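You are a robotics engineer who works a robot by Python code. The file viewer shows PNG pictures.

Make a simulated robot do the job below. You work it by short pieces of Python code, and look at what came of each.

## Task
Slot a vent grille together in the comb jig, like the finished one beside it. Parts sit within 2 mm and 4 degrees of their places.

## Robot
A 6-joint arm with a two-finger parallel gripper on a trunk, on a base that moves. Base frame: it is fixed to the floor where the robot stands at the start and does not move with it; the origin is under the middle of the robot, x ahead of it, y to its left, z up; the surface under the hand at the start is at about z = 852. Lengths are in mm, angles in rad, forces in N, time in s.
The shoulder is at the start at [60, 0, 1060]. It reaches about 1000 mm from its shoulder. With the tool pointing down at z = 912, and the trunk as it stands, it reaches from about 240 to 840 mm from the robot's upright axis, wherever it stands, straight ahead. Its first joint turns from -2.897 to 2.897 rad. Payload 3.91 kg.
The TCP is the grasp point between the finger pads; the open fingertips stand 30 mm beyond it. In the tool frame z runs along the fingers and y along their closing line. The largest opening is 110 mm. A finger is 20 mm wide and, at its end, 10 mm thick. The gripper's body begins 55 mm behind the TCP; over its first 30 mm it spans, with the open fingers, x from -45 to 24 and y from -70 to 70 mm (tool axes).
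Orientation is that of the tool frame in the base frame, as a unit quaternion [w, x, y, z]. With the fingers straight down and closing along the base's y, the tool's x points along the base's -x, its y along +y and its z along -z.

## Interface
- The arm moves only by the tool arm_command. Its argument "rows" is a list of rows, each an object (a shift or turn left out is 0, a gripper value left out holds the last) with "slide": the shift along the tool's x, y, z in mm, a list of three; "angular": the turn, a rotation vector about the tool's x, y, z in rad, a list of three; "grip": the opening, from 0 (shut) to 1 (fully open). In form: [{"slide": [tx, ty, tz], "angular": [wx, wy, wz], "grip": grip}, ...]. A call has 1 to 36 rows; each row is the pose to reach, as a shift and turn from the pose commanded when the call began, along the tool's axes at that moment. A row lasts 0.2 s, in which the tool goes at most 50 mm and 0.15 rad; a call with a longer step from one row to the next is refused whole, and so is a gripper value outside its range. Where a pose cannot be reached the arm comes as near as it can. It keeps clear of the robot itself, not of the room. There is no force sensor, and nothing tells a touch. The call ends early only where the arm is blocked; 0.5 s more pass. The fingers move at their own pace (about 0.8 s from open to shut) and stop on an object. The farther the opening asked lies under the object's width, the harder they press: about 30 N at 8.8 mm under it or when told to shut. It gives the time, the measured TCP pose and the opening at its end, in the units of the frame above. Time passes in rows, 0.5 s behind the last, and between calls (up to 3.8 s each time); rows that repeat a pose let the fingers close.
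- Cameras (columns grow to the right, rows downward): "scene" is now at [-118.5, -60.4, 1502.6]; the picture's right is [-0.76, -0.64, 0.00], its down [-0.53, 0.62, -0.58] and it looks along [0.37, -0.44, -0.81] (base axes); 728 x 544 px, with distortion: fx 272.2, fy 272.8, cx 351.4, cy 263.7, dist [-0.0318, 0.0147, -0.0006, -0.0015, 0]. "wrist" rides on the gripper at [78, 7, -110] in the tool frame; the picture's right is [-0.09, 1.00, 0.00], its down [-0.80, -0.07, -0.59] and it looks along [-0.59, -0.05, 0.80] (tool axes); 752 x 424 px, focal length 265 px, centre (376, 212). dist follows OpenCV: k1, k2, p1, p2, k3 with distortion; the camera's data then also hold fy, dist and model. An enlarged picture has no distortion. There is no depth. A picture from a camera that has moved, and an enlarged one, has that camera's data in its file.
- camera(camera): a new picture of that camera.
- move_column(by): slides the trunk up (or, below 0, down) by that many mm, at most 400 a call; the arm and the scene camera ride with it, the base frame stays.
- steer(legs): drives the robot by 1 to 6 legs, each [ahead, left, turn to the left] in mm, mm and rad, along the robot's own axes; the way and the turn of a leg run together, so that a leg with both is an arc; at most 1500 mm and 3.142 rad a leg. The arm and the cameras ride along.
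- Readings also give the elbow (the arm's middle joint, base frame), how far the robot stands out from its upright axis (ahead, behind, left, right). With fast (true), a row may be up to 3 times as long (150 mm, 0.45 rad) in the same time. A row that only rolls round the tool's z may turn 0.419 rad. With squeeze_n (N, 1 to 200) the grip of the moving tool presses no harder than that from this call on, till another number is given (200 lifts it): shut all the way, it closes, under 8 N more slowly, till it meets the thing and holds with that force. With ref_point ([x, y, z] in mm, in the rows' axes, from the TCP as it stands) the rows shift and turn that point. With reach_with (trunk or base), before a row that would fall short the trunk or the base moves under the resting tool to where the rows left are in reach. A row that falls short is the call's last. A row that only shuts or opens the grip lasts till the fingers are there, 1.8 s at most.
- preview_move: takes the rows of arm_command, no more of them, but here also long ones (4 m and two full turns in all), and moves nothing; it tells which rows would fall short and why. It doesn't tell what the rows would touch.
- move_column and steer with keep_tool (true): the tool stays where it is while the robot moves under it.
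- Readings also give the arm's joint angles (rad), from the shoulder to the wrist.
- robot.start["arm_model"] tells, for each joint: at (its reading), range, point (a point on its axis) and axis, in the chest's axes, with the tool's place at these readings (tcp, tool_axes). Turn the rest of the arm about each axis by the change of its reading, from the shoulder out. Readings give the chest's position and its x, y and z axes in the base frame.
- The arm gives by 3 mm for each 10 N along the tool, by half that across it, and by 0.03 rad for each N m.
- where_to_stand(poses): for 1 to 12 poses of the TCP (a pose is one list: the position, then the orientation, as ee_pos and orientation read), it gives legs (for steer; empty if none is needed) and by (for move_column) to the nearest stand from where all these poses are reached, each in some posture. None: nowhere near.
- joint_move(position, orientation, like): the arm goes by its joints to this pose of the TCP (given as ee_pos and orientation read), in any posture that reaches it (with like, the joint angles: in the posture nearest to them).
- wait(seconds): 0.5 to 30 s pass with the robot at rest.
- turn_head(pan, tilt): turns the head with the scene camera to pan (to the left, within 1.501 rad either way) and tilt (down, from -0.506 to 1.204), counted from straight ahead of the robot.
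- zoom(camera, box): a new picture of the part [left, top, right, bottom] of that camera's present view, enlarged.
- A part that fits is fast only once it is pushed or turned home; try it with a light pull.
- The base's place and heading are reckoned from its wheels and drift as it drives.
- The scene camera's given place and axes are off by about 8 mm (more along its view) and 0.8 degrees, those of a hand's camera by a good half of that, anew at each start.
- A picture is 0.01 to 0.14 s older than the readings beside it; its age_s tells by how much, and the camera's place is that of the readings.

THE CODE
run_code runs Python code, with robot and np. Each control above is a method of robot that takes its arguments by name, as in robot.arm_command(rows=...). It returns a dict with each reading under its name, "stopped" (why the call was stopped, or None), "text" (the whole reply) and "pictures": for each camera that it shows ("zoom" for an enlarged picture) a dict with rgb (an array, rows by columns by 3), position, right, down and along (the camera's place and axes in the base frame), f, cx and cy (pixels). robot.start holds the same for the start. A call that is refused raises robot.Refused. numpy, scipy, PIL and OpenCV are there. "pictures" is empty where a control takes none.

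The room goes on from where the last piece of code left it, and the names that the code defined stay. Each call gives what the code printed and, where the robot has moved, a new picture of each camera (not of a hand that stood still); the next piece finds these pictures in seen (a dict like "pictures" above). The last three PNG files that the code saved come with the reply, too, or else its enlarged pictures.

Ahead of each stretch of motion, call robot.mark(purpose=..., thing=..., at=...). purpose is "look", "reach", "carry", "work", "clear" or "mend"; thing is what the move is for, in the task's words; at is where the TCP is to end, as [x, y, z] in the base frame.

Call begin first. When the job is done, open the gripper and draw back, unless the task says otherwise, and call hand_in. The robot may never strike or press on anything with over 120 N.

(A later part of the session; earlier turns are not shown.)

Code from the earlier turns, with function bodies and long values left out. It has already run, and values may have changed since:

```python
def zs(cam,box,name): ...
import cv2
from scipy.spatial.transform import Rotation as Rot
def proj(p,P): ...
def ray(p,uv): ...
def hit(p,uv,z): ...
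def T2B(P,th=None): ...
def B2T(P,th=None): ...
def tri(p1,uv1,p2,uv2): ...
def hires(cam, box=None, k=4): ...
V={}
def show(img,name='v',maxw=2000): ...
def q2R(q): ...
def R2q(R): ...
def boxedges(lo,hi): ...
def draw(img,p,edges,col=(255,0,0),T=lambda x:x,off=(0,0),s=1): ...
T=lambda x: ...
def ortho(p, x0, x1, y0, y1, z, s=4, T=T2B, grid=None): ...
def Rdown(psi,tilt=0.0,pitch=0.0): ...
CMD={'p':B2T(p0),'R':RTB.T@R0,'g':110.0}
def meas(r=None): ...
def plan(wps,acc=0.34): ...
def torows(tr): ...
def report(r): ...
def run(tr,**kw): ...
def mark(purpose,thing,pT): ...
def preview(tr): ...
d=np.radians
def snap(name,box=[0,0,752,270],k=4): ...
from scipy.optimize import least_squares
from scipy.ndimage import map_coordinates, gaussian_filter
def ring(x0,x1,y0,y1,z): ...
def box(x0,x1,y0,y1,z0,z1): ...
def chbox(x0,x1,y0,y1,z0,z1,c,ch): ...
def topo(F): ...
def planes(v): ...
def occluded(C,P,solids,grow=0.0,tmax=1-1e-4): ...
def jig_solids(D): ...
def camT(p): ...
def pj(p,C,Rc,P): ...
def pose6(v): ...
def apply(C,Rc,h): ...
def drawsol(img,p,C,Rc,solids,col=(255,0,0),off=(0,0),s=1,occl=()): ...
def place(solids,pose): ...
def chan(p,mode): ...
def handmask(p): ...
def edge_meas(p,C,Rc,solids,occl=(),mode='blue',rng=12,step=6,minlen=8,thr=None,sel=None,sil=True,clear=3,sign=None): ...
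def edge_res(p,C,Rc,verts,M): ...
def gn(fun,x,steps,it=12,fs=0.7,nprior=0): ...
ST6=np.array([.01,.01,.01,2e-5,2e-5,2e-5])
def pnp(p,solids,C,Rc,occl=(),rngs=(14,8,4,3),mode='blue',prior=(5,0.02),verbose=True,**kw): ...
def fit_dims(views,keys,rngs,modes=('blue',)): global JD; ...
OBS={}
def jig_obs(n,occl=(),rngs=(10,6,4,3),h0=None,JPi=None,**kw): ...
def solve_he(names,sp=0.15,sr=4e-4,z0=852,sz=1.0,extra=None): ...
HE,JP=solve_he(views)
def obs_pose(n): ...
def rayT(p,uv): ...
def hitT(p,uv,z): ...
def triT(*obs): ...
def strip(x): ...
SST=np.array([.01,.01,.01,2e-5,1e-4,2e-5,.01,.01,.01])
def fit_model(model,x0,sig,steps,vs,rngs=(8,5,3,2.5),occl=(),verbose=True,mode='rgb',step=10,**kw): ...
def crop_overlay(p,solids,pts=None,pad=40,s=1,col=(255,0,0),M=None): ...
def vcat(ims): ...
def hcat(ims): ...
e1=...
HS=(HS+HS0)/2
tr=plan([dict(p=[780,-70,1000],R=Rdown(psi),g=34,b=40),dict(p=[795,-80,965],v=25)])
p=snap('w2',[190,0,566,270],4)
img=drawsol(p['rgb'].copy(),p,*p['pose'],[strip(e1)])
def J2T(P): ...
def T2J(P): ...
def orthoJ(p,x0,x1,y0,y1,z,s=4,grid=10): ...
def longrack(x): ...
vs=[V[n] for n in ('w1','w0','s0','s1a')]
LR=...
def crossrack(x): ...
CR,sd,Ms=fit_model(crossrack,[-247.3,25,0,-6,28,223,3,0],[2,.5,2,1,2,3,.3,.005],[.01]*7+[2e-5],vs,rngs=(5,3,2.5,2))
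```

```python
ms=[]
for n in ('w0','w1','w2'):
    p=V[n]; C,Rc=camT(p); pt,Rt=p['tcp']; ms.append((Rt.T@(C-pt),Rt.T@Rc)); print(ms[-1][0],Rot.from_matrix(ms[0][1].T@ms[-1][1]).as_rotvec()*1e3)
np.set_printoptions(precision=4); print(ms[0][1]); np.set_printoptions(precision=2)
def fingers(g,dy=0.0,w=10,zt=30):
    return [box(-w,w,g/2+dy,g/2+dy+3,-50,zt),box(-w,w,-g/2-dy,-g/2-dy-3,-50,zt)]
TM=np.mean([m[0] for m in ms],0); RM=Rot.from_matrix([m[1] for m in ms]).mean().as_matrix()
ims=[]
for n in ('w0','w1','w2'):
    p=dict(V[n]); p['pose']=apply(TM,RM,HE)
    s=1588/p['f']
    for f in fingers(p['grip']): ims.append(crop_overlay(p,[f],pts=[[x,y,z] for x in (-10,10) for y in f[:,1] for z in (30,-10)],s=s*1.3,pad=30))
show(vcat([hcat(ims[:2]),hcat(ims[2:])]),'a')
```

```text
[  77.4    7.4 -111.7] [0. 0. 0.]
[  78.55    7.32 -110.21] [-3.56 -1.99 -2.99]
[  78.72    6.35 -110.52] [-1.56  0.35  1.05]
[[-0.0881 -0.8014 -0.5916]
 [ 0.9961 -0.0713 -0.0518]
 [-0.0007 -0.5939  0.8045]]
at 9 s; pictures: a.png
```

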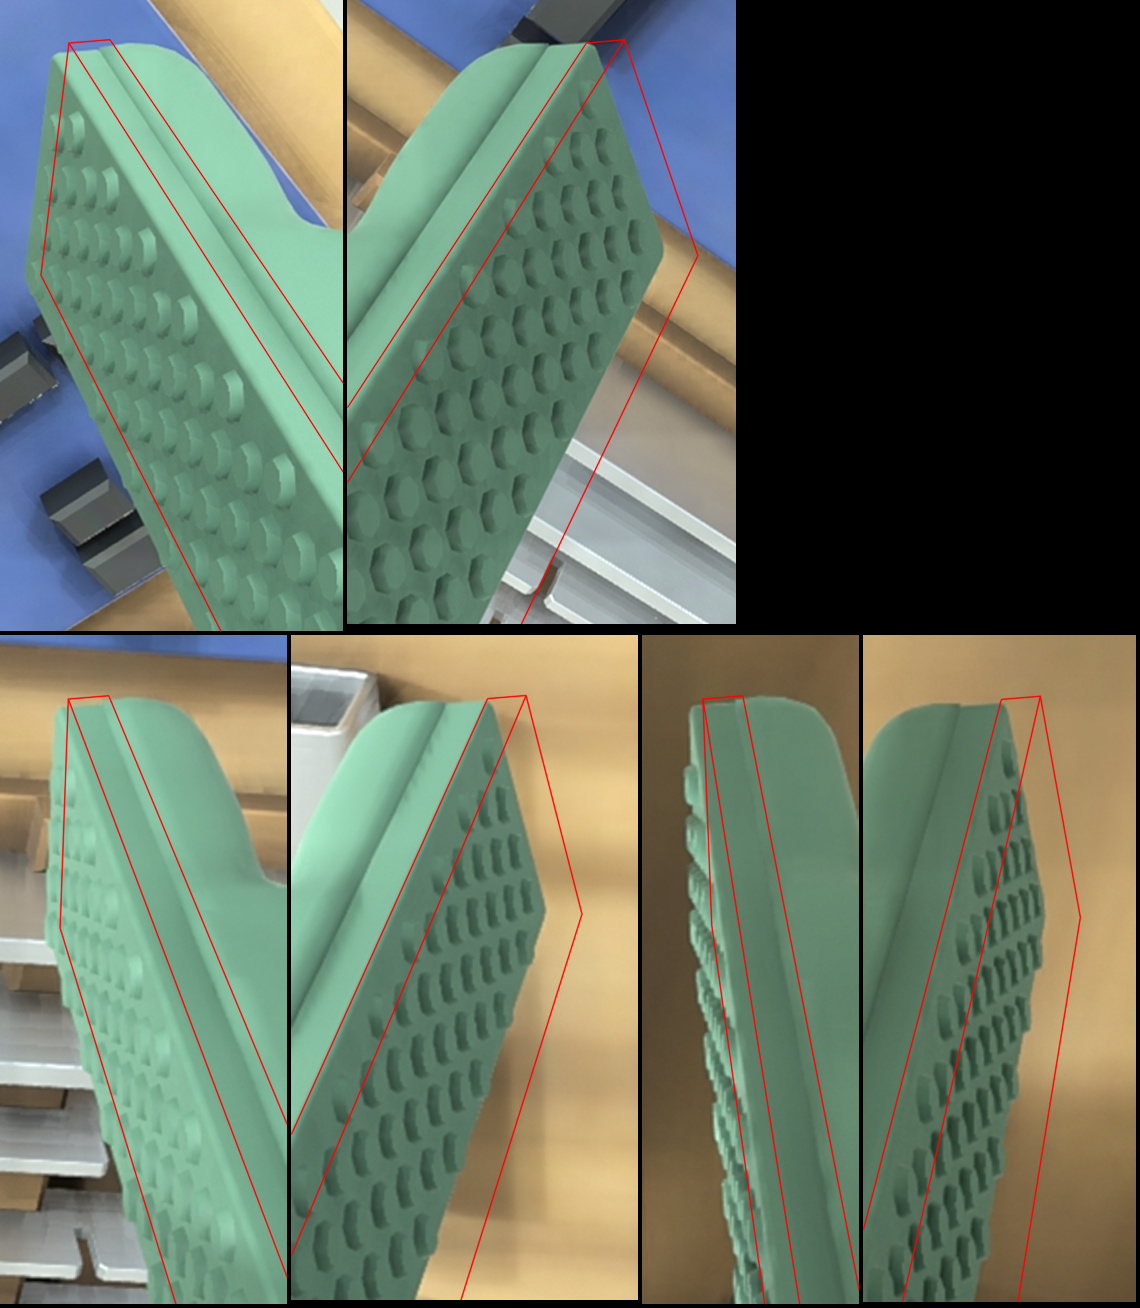

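```python
def greench(p):
    im=p['rgb'].astype(np.float32)+8
    p['ch_green']=gaussian_filter(np.log(im[...,1])-np.log(im[...,0]),0.8)*100
FM={}
def finger_meas(n,h,dy,rg):
    p={k:v for k,v in V[n].items() if k!='mask'}
    m=handmask(V[n]).copy(); H,W=m.shape
    u=(np.arange(W)-p['cx'])/p['f']*264.6+376; v=(np.arange(H)-p['cy'])/p['f']*264.6+212
    p['mask']=((v[:,None]>245-(u[None]-190)*0.055)).astype(np.uint8)
    if 'ch_green' not in V[n]: greench(V[n])
    p['ch_green']=V[n]['ch_green']
    S=fingers(p['grip'],dy); C,Rc=apply(TM,RM,h)
    verts=np.vstack(S)
    M=edge_meas(p,C,Rc,S,(),'green',rg,step=8,sil=True,sign=-1,thr=3)
    A=verts[M[:,0].astype(int)];B=verts[M[:,1].astype(int)]; gi=p['grip']/2+dy+0.1
    inner=(np.abs(A[:,1])<gi)&(np.abs(B[:,1])<gi)
    tip=(A[:,2]>29)&(B[:,2]>29)&(A[:,0]>9)&(B[:,0]>9)
    keep=(inner&((A[:,2]>29)&(B[:,2]>29)|(A[:,1]<0)))|tip
    if p['grip']<50: keep&=(A[:,1]<0)|tip
    M1=M[keep]
    M=edge_meas(p,C,Rc,S,(),'lum',rg,step=8,sil=False,thr=2)
    A=verts[M[:,0].astype(int)];B=verts[M[:,1].astype(int)]
    keep=(np.abs(A[:,1])<gi)&(np.abs(B[:,1])<gi)&(A[:,0]>9)&(B[:,0]>9)
    return np.vstack([M1,M[keep]])
hF=HE+np.array([1.9,0,0,0,0,0]); dy=0.9
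for rg in (10,6,4):
    for n in ('w0','w1','w2'): FM[n]=finger_meas(n,hF,dy,rg)
    def fun(x): return np.r_[np.concatenate([edge_res(V[n],*apply(TM,RM,x[:6]),np.vstack(fingers(V[n]['grip'],x[6])),FM[n])*(1058/V[n]['f']) for n in FM]),x[:3]/4,x[3:6]/0.007,(x[6]-0.8)/0.5]
    x,cov,res=gn(fun,np.r_[hF,dy],np.r_[ST6,.01],nprior=7); hF,dy=x[:6],x[6]
    print(hF[:3],hF[3:]*1e3,dy,np.median(np.abs(res)),np.sqrt(np.diag(cov))*[1,1,1,1e3,1e3,1e3,1])
print(apply(TM,RM,hF))
ims=[]
for n in ('w0','w1','w2'):
    p=dict(V[n]); p['pose']=apply(TM,RM,hF)
    s=1588/p['f']
    for f in fingers(p['grip'],dy): ims.append(crop_overlay(p,[f],pts=[[x,y,z] for x in (-10,10) for y in f[:,1] for z in (30,-30)],s=s*0.9,pad=30,M=FM[n]))
show(vcat([hcat(ims[:2]),hcat(ims[2:])]),'a')
```

```text
[ 2.9   1.14 -4.7 ] [ 1.64  6.45 -4.9 ] 1.3068478411508266 0.7664214949471035 [0.09 0.17 0.15 1.   0.58 0.69 0.03]
[ 3.68 -0.44 -3.87] [-6.35  2.06 -6.99] 1.0811396826321276 0.48790185142093373 [0.08 0.16 0.13 0.97 0.52 0.49 0.03]
[ 3.69 -0.36 -3.87] [-5.87  1.98 -6.8 ] 1.0699991072881787 0.47203494111985367 [0.07 0.14 0.13 0.84 0.48 0.45 0.02]
(array([  80.48,   10.93, -113.71]), array([[-0.08, -0.8 , -0.6 ],
       [ 1.  , -0.06, -0.05],
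       [ 0.  , -0.6 ,  0.8 ]]))
at 9 s; pictures: a.png
```

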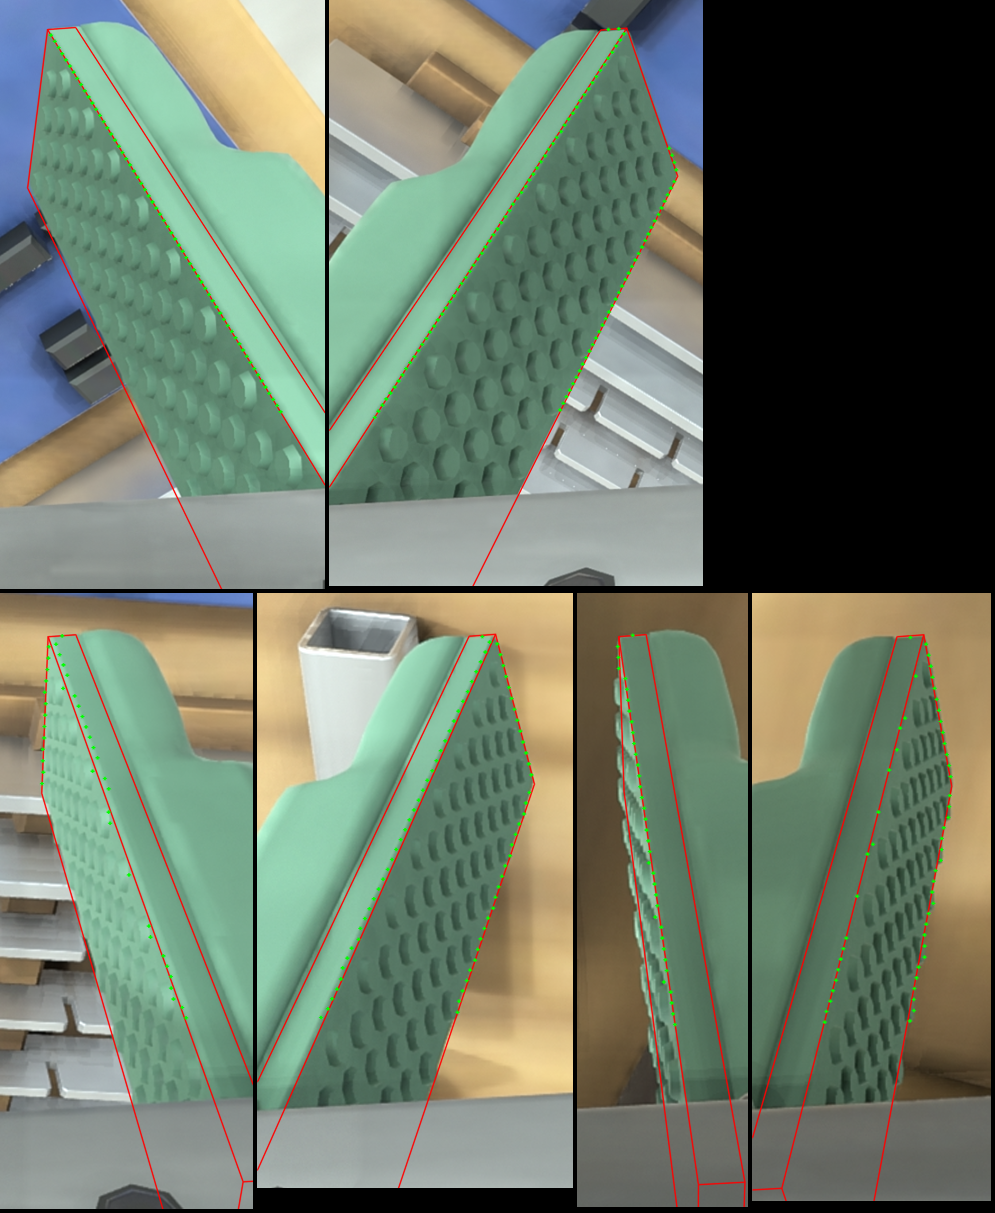

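```python
covF=cov[:6,:6].copy()
def cam_from_tcp(pt,Rt,h=None):
    c,R=apply(TM,RM,HE if h is None else h); return pt+Rt@c,Rt@R
def tcp_from_cam(C,Rc,h=None):
    c,R=apply(TM,RM,HE if h is None else h); Rt=Rc@R.T; return C-Rt@c,Rt
def solve_he(groups,sp=0.3,sr=1.5e-3,kF=3.0,verbose=True):
    LF=np.linalg.inv(np.linalg.cholesky(covF*kF**2+np.diag([.15**2]*3+[3e-4**2]*3)))
    def errs(x):
        E=[]
        for gi,names in enumerate(groups):
            t,R=pose6(x[6+6*gi:12+6*gi])
            for n in names:
                o=OBS[n]; pt,Rt=tcp_from_cam(R@o['Cj']+t,R@o['Rj'],x[:6]); pm,Rm=V[n]['tcp']
                E.append(np.r_[pt-pm,Rot.from_matrix(Rt@Rm.T).as_rotvec()])
        return np.array(E)
    def fun(x):
        pr=[np.r_[(x[8+6*g]-852)/2,x[9+6*g:11+6*g]/0.002] for g in range(len(groups))]
        return np.r_[(errs(x)/np.repeat([sp,sr],3)).ravel(),LF@(x[:6]-hF),np.concatenate(pr)]
    s=least_squares(fun,np.r_[hF,np.tile(JP,len(groups))],x_scale=np.tile(ST6,1+len(groups))*100)
    cv=np.linalg.inv(s.jac.T@s.jac); k=np.tile([1,1,1,1e3,1e3,1e3],1+len(groups))
    if verbose:
        print('HE',(s.x*k)[:6],'JP',(s.x*k)[6:],'\nsd',np.sqrt(np.diag(cv))*k)
        for n,e in zip(sum(groups,[]),errs(s.x)): print('  true-read',n,e*k[:6])
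    return s.x[:6],s.x[-6:]
V['w1h']['grip']=V['w1']['grip']
JPold=JP.copy()
HE,JP=solve_he([['w0','w1h']])
# carry the stored poses over to the new jig pose
def rebase(JPold,JP,names):
    t0,R0_=pose6(JPold); t1,R1=pose6(JP)
    for n in names:
        C,Rc=V[n]['pose']; V[n]['pose']=(R1@R0_.T@(C-t0)+t1,R1@R0_.T@Rc)
rebase(JPold,JP,['w0','w0b','w1','w1h','w1g','s0','s1a','s1','s1b','s0r'])
e1,sd,Ms=fit_model(lambda x:[strip(x)],[795.5,-79.7,840,d(-67.4),0,0,222.8,4.7,31.2],[5,5,.5,.05,0,0,.5,0,0],SST,[V['s0'],V['s1a'],V['w0b']],rngs=(10,6,4,2.5))
print('from the far views',e1,np.degrees(e1[3]))
p=V['w2']; p['pose']=cam_from_tcp(*p['tcp'])
top=lambda s,a,b:a>=4 and b>=4
e1b,sd,Ms=fit_model(lambda x:[strip(x)],e1,[5,5,0,.05,0,0,0,.5,0],SST,[p],rngs=(14,8,4,3),sel=top,step=4)
print('from the hand',e1b,np.degrees(e1b[3]),sd)
show(crop_overlay(p,[strip(e1b)],s=1.7),'a')
```

```text
HE [ 3.77 -0.35 -3.74 -5.76  1.63 -7.03] JP [422.64 378.73 852.92   1.29   0.25  -8.54] 
sd [0.22 0.32 0.38 1.47 1.15 1.16 0.5  0.4  0.49 1.21 1.27 1.39]
  true-read w0 [-0.23  0.17  0.04 -0.29  0.17 -0.16]
  true-read w1h [ 0.23 -0.17 -0.06 -0.46 -0.23  0.16]
n [109, 139, 100] mad 0.56
from the far views [797.18 -75.59 839.87  -1.17   0.     0.   222.04   4.7   31.2 ] -67.01010336383845
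n [471] mad 0.07
from the hand [796.7  -76.22 839.87  -1.17   0.     0.   222.04   5.87  31.2 ] -66.77814797050029 [0.07 0.17 0.   0.   0.   0.   0.   0.02 0.  ]
at 9 s; pictures: a.png
```

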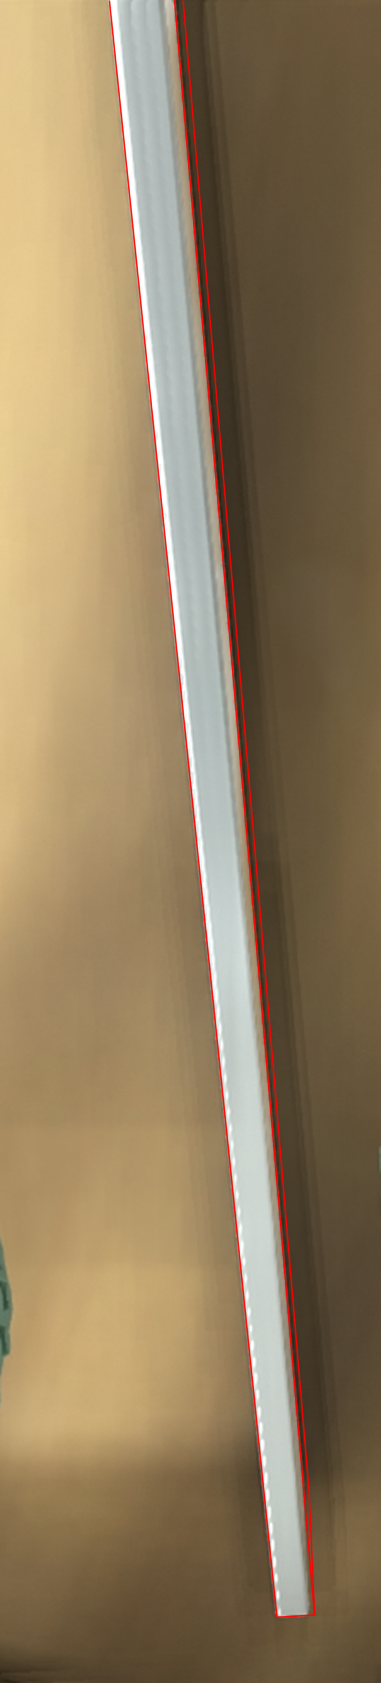

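```python
p=V['w2']
e1b,sd,Ms=fit_model(lambda x:[strip(x)],np.r_[e1b[:2],840.5,e1b[3:6],222.8,4.7,31.2],[5,5,0,.05,0,0,0,.5,0],SST,[p],rngs=(8,4,3),sil=True,step=4)
print('from the hand',e1b,np.degrees(e1b[3]),sd)
def rel(pt,Rt,cur=None):
    """command that brings the tool from its true pose cur to (pt,Rt)"""
    pc,Rc=cur if cur is not None else meas()
    return dict(p=CMD['p']+np.array(pt)-pc,R=Rt@Rc.T@CMD['R'])
def hold(g=None,n=1): return [(CMD['p'].copy(),CMD['R'].copy(),CMD['g'] if g is None else g)]*n
def then(tr,g=None,n=1): return tr+[(tr[-1][0],tr[-1][1],tr[-1][2] if g is None else g)]*n
c=(e1b[:2]+e1[:2])/2; psi=(e1b[3]+e1[3])/2
w=rel([c[0],c[1],884],Rdown(psi))
tr=plan([dict(p=w['p']+[0,0,30],R=w['R'],g=22,v=30,b=10),dict(p=w['p'],v=18)])
tr=then(then(tr),0)
print(len(tr))
mark('reach','end strip of the grille',w['p'])
r=run(tr)
p=snap('w3',[280,0,468,260],4); show(p['rgb'],'a')
```

```text
n [470] mad 0.08
from the hand [795.94 -75.5  840.5   -1.17   0.     0.   222.8    4.97  31.2 ] -66.77666331025394 [0.08 0.19 0.   0.   0.   0.   0.   0.02 0.  ]
8
t 11.0 stopped None tcp [797.48 -77.55 883.2 ] err [ 0.5 -1.3 -0.2] rot err mrad [-0.02  0.01  0.46] grip 0.0 J [0.946, 1.379, 0.0, 0.337, -0.002, 1.421, 1.093]
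["joints allow a turn about the tool's z of: [1.92, -4.014]"]
at 11 s; pictures: scene, wrist, a.png
```

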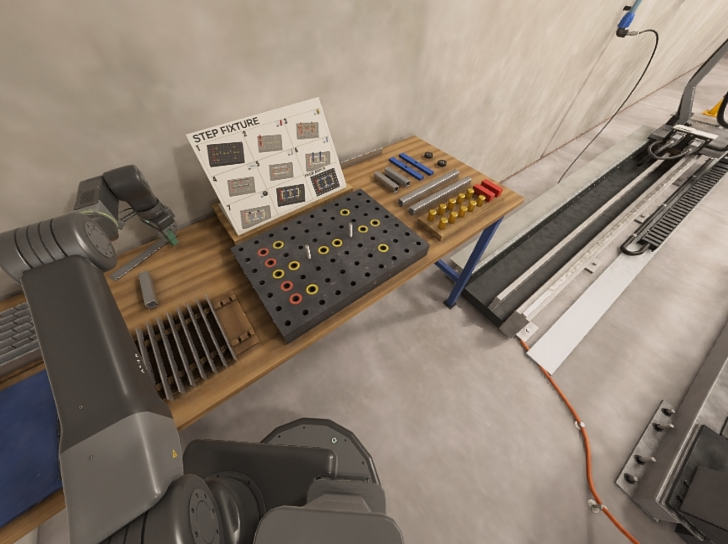

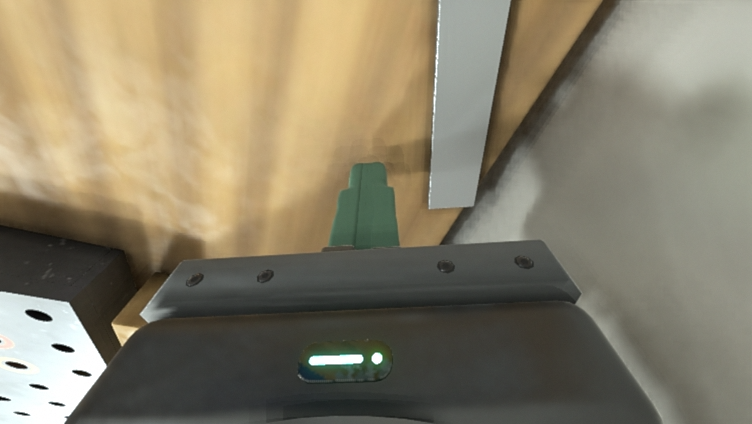

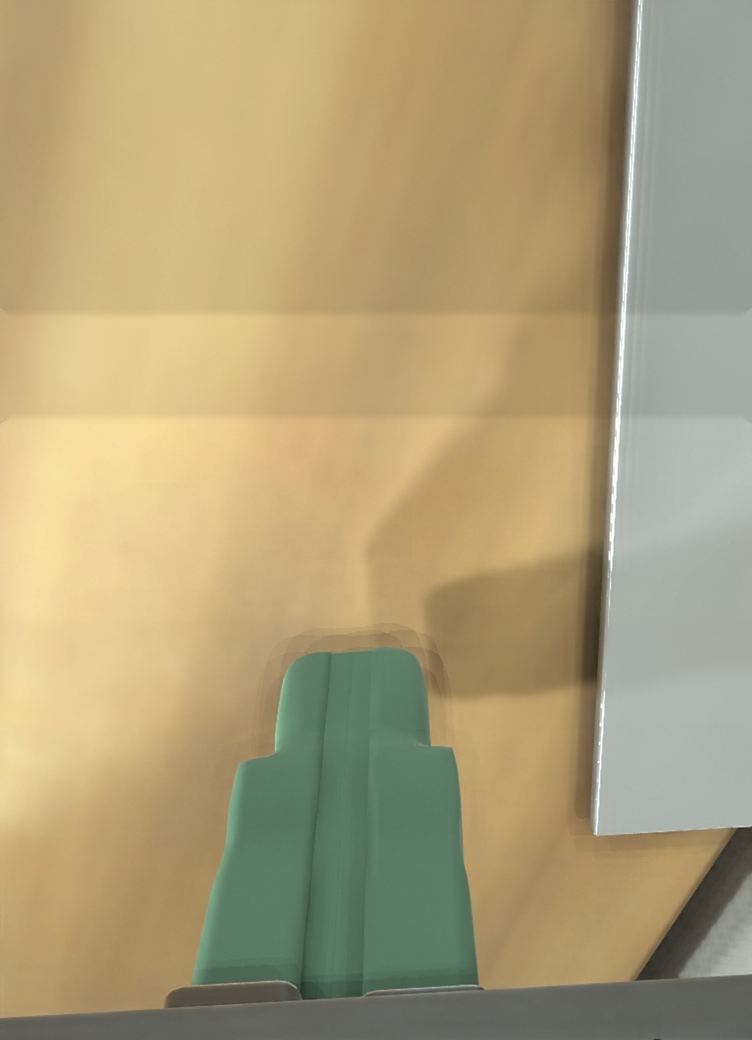

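```python
print(r['text'])
for row in tr: print(row[0],row[2])
p=snap('w3',[190,0,640,270],3); p['pose']=cam_from_tcp(*p['tcp']); show(p['rgb'],'a')
q=hires('scene',[70,150,230,330],6); q['pose']=apply(*camT(q),HS); V['s3']=q; show(q['rgb'],'b')
```

```text
t: 11.0
ee_pos: [454.3, -660.0, 883.2]
orientation: [0.002, 0.852, 0.524, -0.001]
grip_width: 0.0
joint angles: [0.946, 1.379, 0.0, 0.337, -0.002, 1.421, 1.093]
elbow: [300.3, -334.8, 1190.3]
joints allow a turn about the tool's z of: [1.92, -4.014]
trunk travel left (down, up): [-475.0, 65.0]
robot x, y, heading: [-0.9, 1.3, 0.002]
stands out: [557.0, 280.0, 280.0, 708.0]
chest position: [1.6, -2.3, 1059.6]
chest axes: [[1.0, 0.0, -0.0011], [0.0, 1.0, 0.0024], [0.0011, -0.0024, 1.0]]
head pan, tilt: [-1.499, 0.901]
[795.21 -79.6  959.45] 32.71022309994479
[795.85 -78.39 942.82] 28.84089430710941
[796.73 -76.73 919.56] 23.518177214806926
[796.98 -76.25 903.52] 22.000078314905174
[796.98 -76.25 888.96] 22.0
[796.98 -76.25 883.4 ] 22.0
[796.98 -76.25 883.4 ] 22.0
[796.98 -76.25 883.4 ] 0
at 11 s; pictures: a.png, b.png
```

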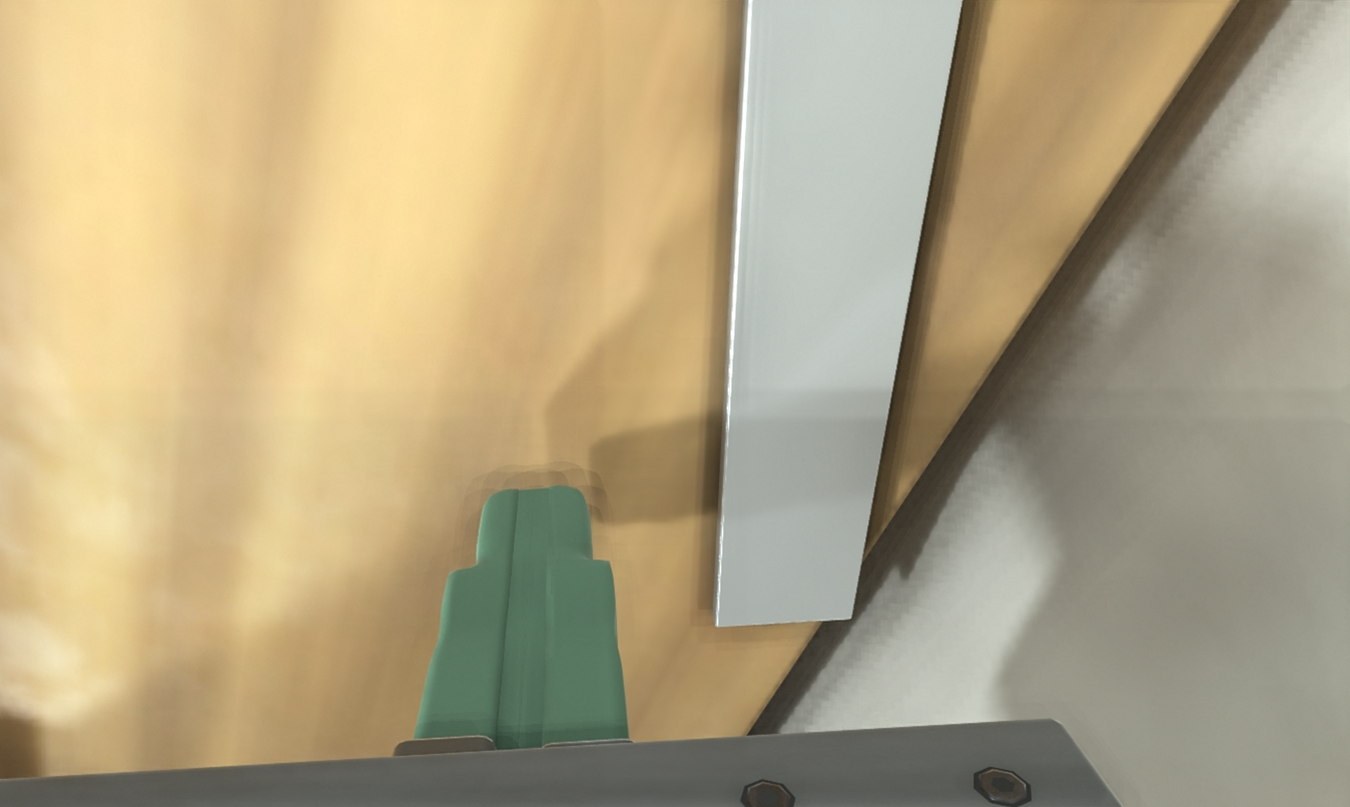

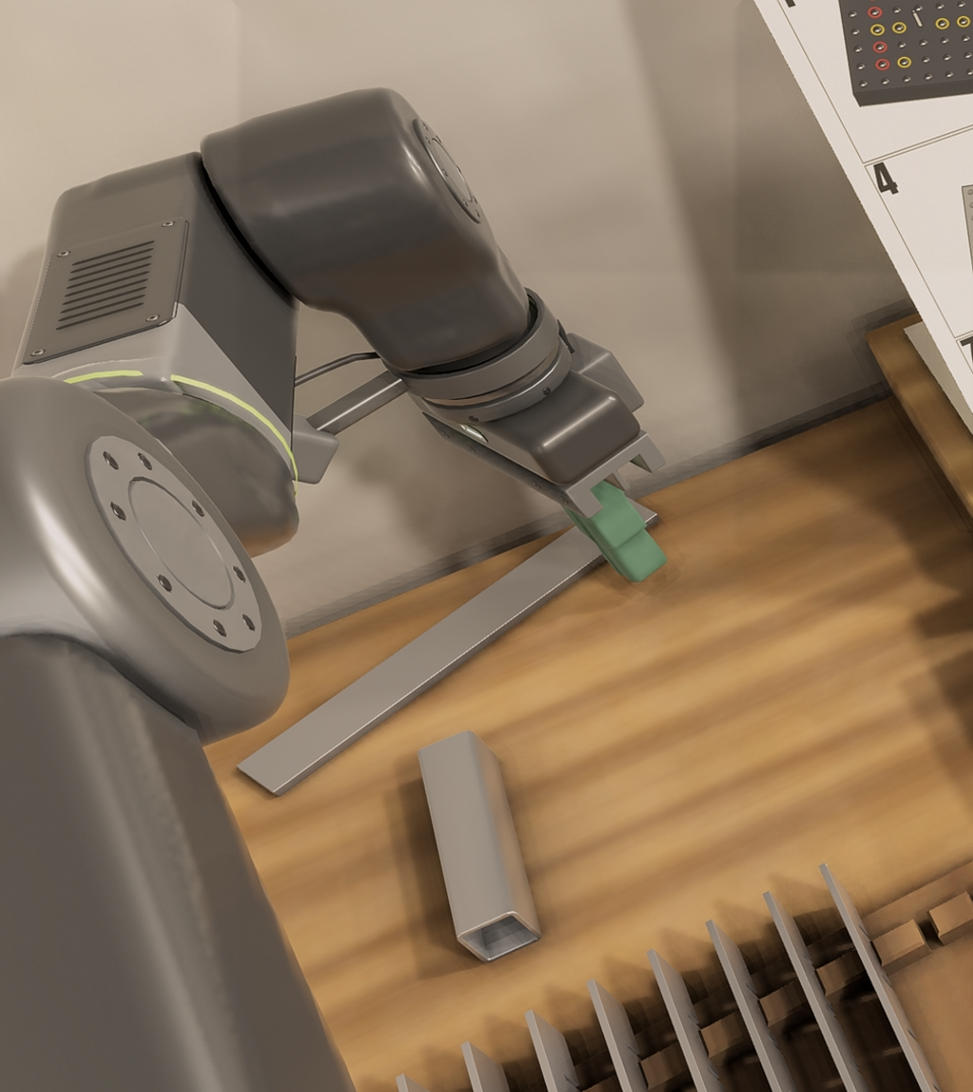

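```python
def flat(x):
    # cx,cy,z0,yaw,roll,pitch,L,W,t
    return strip(x)
p=V['w3']; q=V['s3']
for uv in [(717,626),(853,618),(745,2),(962,2)]: print('w',hitT(p,uv,845.3))
for uv in [(238,768),(275,791),(657,516)]: print('s',hitT(q,uv,845.3))
for uv in [(750,733),(820,624),(1235,2)]: print('table edge',hitT(p,uv,840.5))
a=hitT(p,(785,622),845.3); b=hitT(p,(853,2),845.3); u=(a-b)/np.linalg.norm(a-b); c=a-u*111.4
f1,sd,Ms=fit_model(lambda x:[strip(x)],[c[0],c[1],840.5,np.arctan2(u[1],u[0]),0,0,222.8,31.2,4.9],[5,5,2,.05,0,0,0,0,0],SST,[p],rngs=(10,6,4,2.5),sil=True,step=4)
print(f1,np.degrees(f1[3]),sd)
show(hcat([crop_overlay(p,[strip(f1)]),crop_overlay(q,[strip(f1)],s=1.5)]),'a')
# black plate, seen in the stored views
k=V['w1']['rgb'].shape[1]/2400
print('plate rear-left top',triT((V['w1'],np.array((279,603))*k),(V['s0'],(1916,304))),triT((V['w1'],np.array((279,603))*k),(V['s1a'],(1405,291))))
print('plate rear-left foot',hitT(V['w1'],np.array((373,547))*k,840.5), hitT(V['w1'],np.array((62,2))*k,840.5))
q=hires('scene',[200,190,440,350],6); q['pose']=apply(*camT(q),HS); V['s3b']=q; show(q['rgb'],'b')
```

```text
w [846.59 -92.77 845.3 ]
w [875.87 -80.55 845.3 ]
w [800.81  13.63 845.3 ]
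w [831.46  23.85 845.3 ]
s [784.85 119.39 845.3 ]
s [758.07 107.04 845.3 ]
s [839.96 -96.57 845.3 ]
table edge [ 872.88 -125.76  840.5 ]
table edge [872.38 -87.26 840.5 ]
table edge [873.02  37.83 840.5 ]
n [335] mad 0.09
[818.96  14.88 838.77  -1.17   0.     0.   222.8   31.2    4.9 ] -67.14213561927768 [0.07 0.08 0.1  0.   0.   0.   0.   0.   0.  ]
plate rear-left top [ 627.47 -213.93  889.72] [ 627.36 -214.2   889.05]
plate rear-left foot [ 626.63 -212.93  840.5 ] [ 428.49 -210.47  840.5 ]
at 11 s; pictures: a.png, b.png
```

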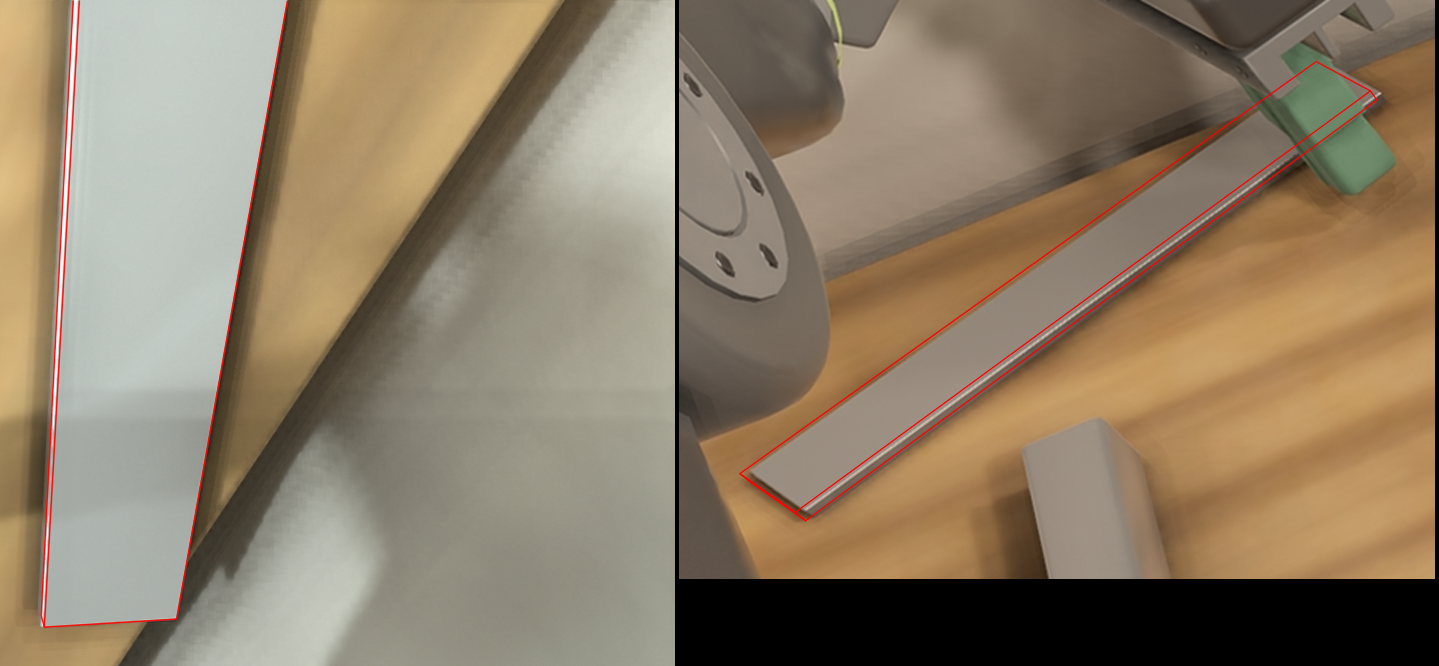

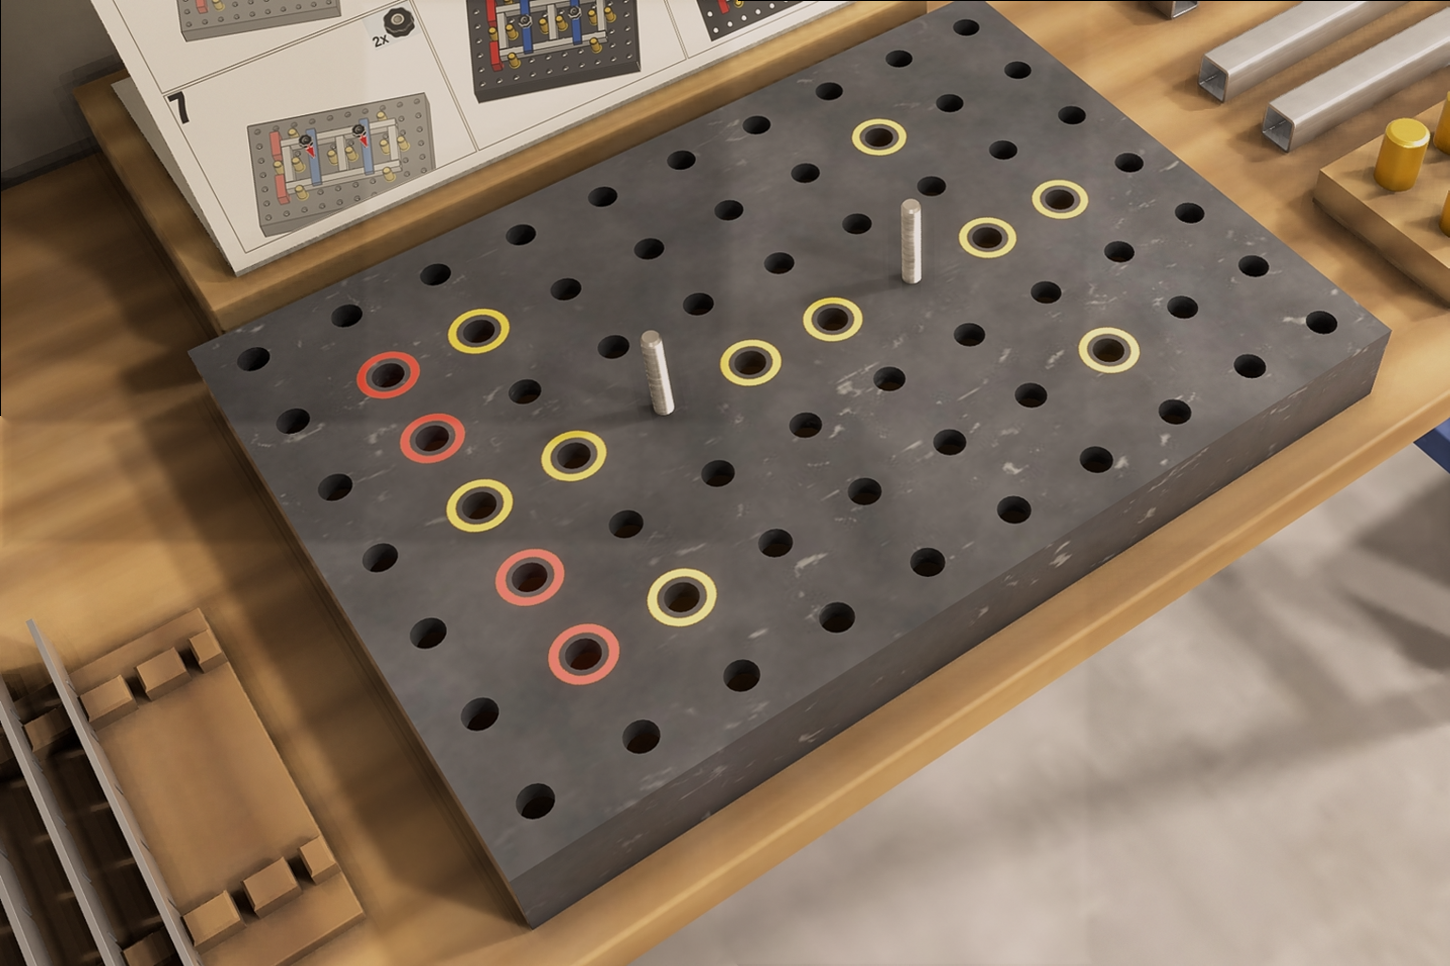

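```python
psi=f1[3]; u=np.array([np.cos(psi),np.sin(psi),0])
gp=np.r_[f1[:2],0]-38*u
w=rel([gp[0],gp[1],897],Rdown(psi))
tr=plan([dict(p=CMD['p']+[0,8,25],g=10,v=25,b=18),dict(p=w['p']+[0,-15,12],R=w['R'],g=52,v=40,b=15),dict(p=w['p'],v=20)])
preview(tr)
mark('mend','fallen end strip of the grille',w['p'])
r=run(tr)
p=snap('w4',[250,0,500,260],3); p['pose']=cam_from_tcp(*p['tcp'])
show(drawsol(p['rgb'].copy(),p,*p['pose'],[strip(f1)]),'a')
```

```text
7 rows; every row is in reach
t 12.9 stopped None tcp [802.94  52.37 896.9 ] err [-0.76  1.17 -0.3 ] rot err mrad [-1.99  0.31 -4.41] grip 52.1 J [0.777, 1.354, 0.0, 0.349, -0.003, 1.435, 1.271]
["joints allow a turn about the tool's z of: [1.745, -4.189]"]
at 13 s; pictures: scene, wrist, a.png
```

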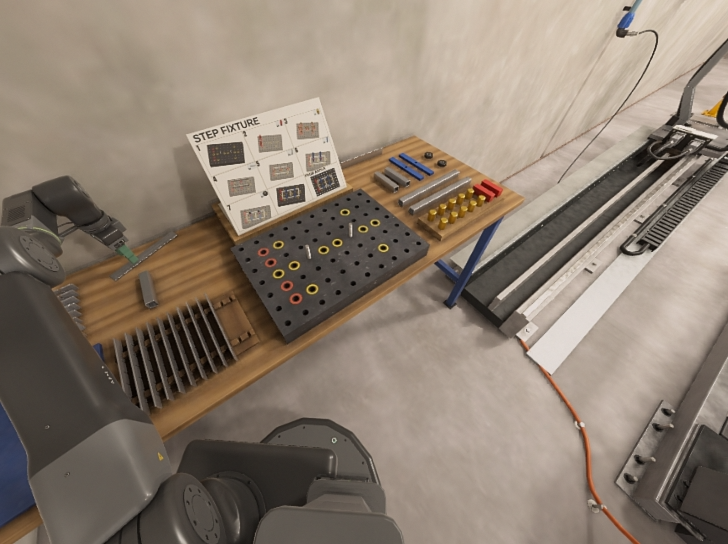

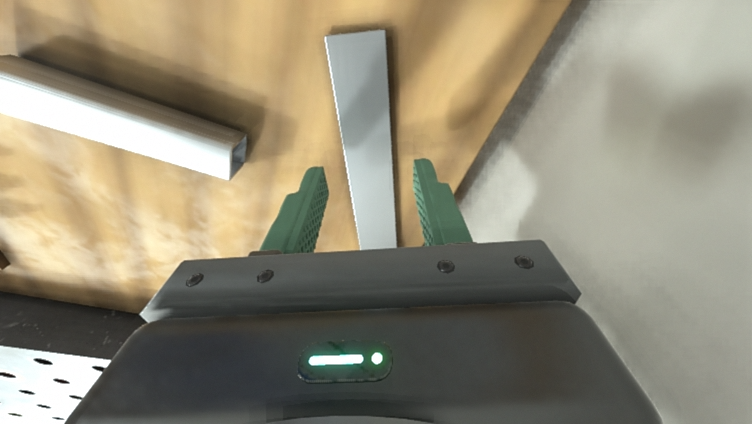

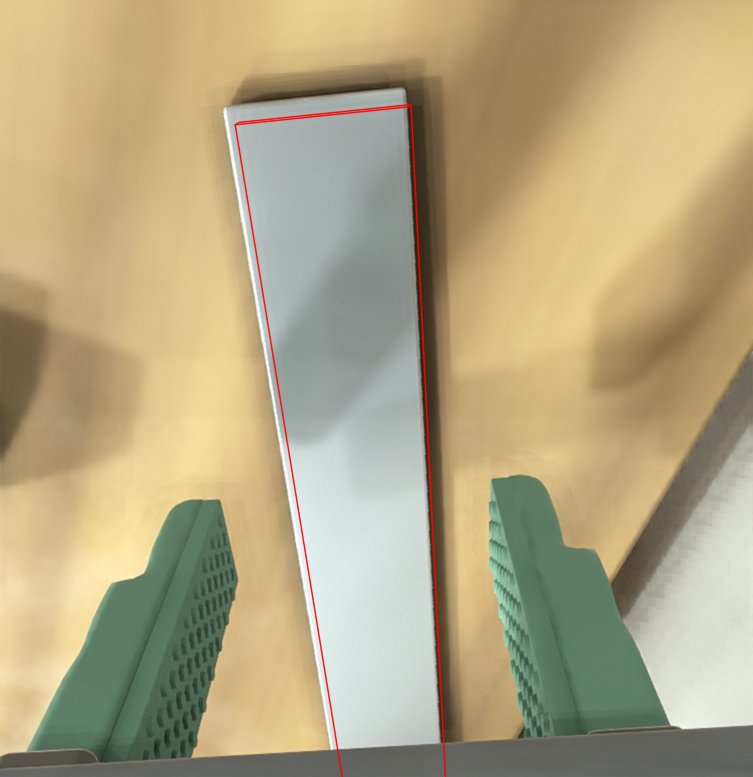

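```python
f2,sd,Ms=fit_model(lambda x:[strip(x)],f1+[-1.5,1.5,2.5,0,0,0,0,0.6,0],[5,5,3,.05,0,0,1.0,2,0],SST,[V['w3'],V['w4']],rngs=(12,8,5,3),sil=True,step=4)
print(f2,np.degrees(f2[3]),sd)
for n in ('w3','w4'):
    for Wd in (31,32):
        x,sd,M=fit_model(lambda x:[strip(x)],np.r_[f2[:6],223,Wd,5],[5,5,3,.05,0,0,0,0,0],SST,[V[n]],rngs=(8,5,3),sil=True,step=4,verbose=False)
        print(n,Wd,x[:3],np.degrees(x[3]))
show(hcat([crop_overlay(V[n],[strip(f2)],M=M,s=1.5) for n,M in zip(('w3','w4'),Ms)]),'a')
```

```text
n [335, 285] mad 0.19
[817.4   16.75 841.25  -1.17   0.     0.   223.72  30.75   4.9 ] -67.17202726492792 [0.03 0.04 0.1  0.   0.   0.   0.09 0.02 0.  ]
w3 31 [818.44  15.48 839.53] -67.14200181380929
w3 32 [821.12  12.71 834.78] -67.1421971544325
w4 31 [816.98  17.13 844.89] -67.2457504396652
w4 32 [816.7   16.78 839.72] -67.24561544120019
at 13 s; pictures: a.png
```

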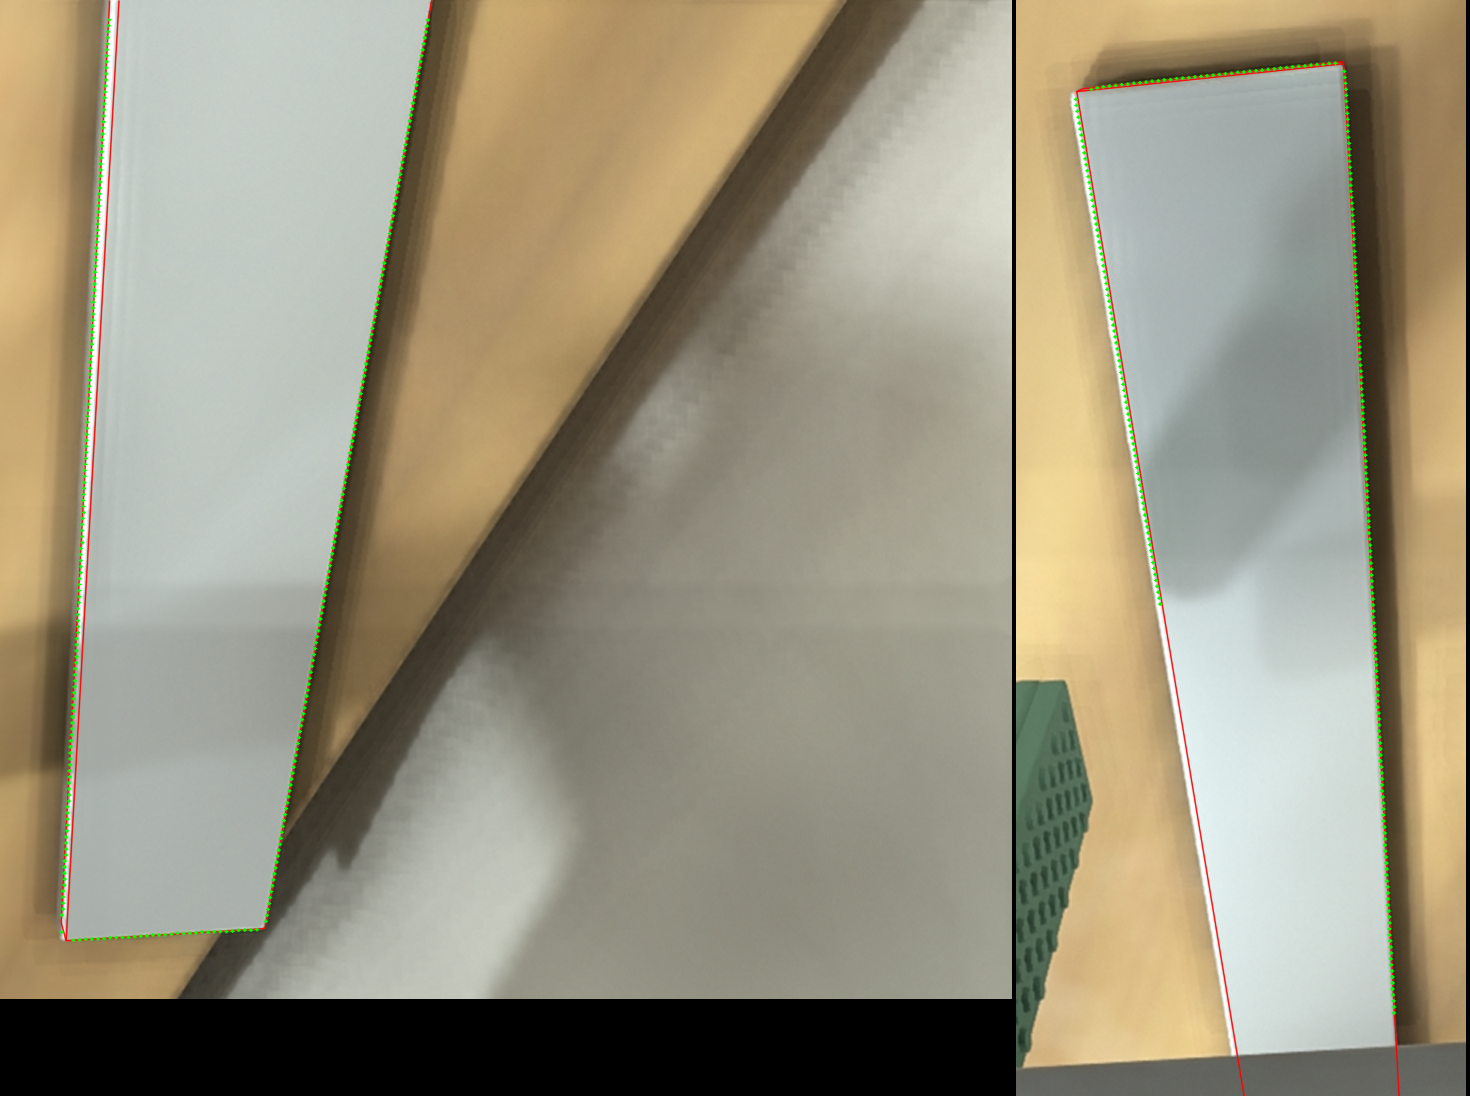

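```python
x,sd,M=fit_model(lambda x:[strip(x)],np.r_[816.7,16.8,841,f2[3],0,0,223,32,4.6],[5,5,3,.05,0,0,0,0,0],SST,[V['w4']],rngs=(6,4,3),sil=True,step=4,mode='blue',sign=-1,clear=0)
print(x,np.degrees(x[3]))
f2=x; psi=x[3]; u=np.array([np.cos(psi),np.sin(psi),0]); gp=np.r_[x[:2],0]-37*u
w=rel([gp[0],gp[1],870.7],Rdown(psi))
tr=plan([dict(p=w['p'],R=w['R'],g=46,v=8)])
mark('mend','fallen end strip of the grille',w['p'])
r=run(tr)
p=snap('w5',[250,0,500,260],3); p['pose']=cam_from_tcp(*p['tcp'])
x,sd,M=fit_model(lambda x:[strip(x)],f2,[5,5,3,.05,0,0,0,0,0],SST,[p],rngs=(10,6,4,3),sil=True,step=4,mode='blue',sign=-1,clear=0)
print(x,np.degrees(x[3]),'in tool',p['tcp'][1].T@(x[:3]-p['tcp'][0]))
show(drawsol(p['rgb'].copy(),p,*p['pose'],[strip(x)]),'a')
```

```text
n [358] mad 0.12
[816.78  16.94 841.4   -1.17   0.     0.   223.    32.     4.6 ] -67.22551182328955
t 14.7 stopped None tcp [803.34  50.98 870.9 ] err [ 0.13  1.09 -0.1 ] rot err mrad [-3.08  6.54 -0.61] grip 46.1 J [0.778, 1.386, 0.0, 0.356, 0.0, 1.403, 1.262]
["joints allow a turn about the tool's z of: [1.745, -4.189]"]
n [364] mad 0.15
[817.9   16.64 840.96  -1.17   0.     0.   223.    32.     4.6 ] -67.12960559717288 in tool [-37.34   0.17  29.89]
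at 15 s; pictures: scene, wrist, a.png
```

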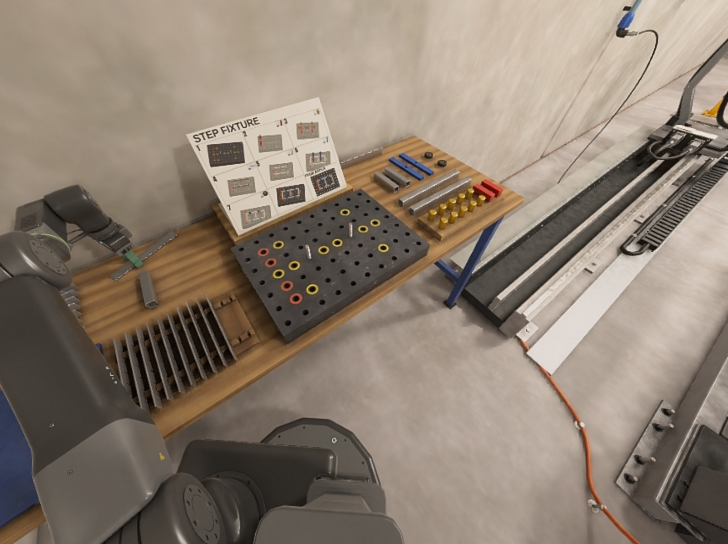

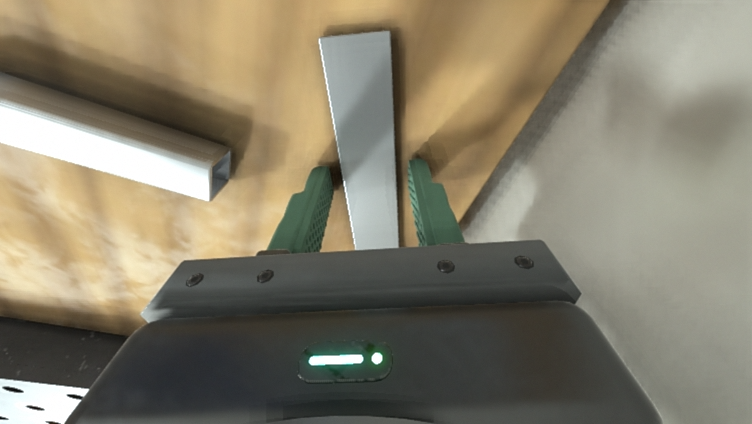

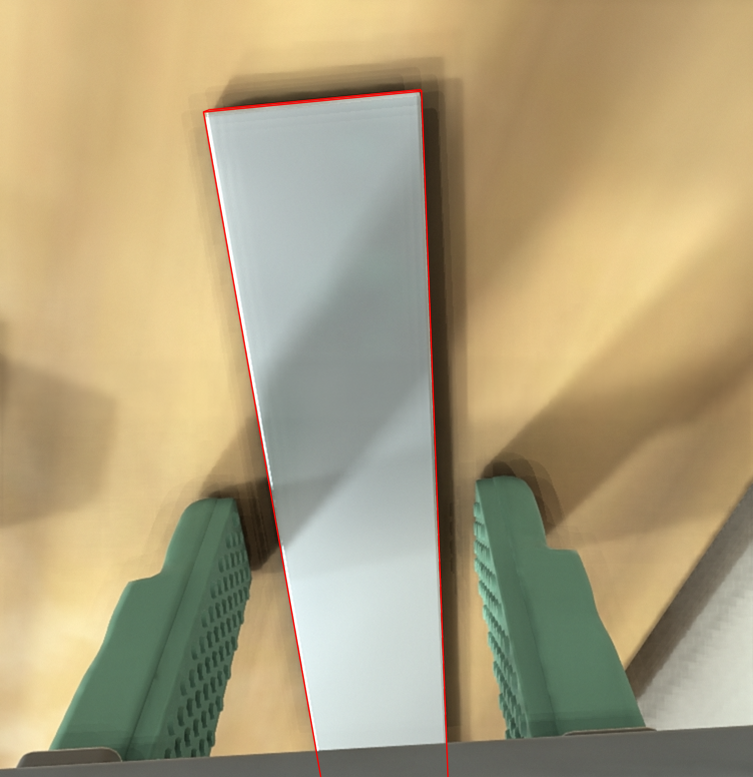

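```python
mark('mend','fallen end strip of the grille',CMD['p'])
r=run(hold(23.5,2))
if 27<r['grip_width']<33:
    tr=plan([dict(p=CMD['p']+[-3,0,25],v=12,b=15),dict(p=CMD['p']+[-35,-8,65],v=22)])
    mark('mend','fallen end strip of the grille',tr[-1][0])
    r=run(tr)
p=snap('w6',[250,0,500,260],3); p['pose']=apply(TM,RM,HE)
x0=np.r_[-37.3,0.2,29.9-4.6,0,0,0,223,32,4.6]
ih,sd,M=fit_model(lambda x:[strip(x)],x0,[5,5,3,.05,0,.05,0,0,0],SST,[p],rngs=(14,8,4,3),sil=True,step=4,mode='blue',sign=-1,clear=0)
print(ih,np.degrees(ih[3:6]))
show(drawsol(p['rgb'].copy(),p,*p['pose'],[strip(ih)]),'a')
```

```text
t 16.1 stopped None tcp [803.12  51.03 871.1 ] err [-0.09  1.14  0.1 ] rot err mrad [ 2.55  3.67 -1.65] grip 31.3 J [0.78, 1.382, 0.0, 0.361, 0.005, 1.4, 1.26]
["joints allow a turn about the tool's z of: [1.745, -4.189]"]
t 17.7 stopped None tcp [768.55  42.1  936.6 ] err [0.33 0.22 0.6 ] rot err mrad [ 2.55  3.67 -1.65] grip 31.3 J [0.787, 1.194, 0.0, 0.572, 0.005, 1.374, 1.253]
["joints allow a turn about the tool's z of: [1.745, -4.189]"]
n [292] mad 0.15
[-37.57   0.12  25.39  -0.     0.    -0.01 223.    32.     4.6 ] [-0.    0.   -0.45]
at 18 s; pictures: scene, wrist, a.png
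```

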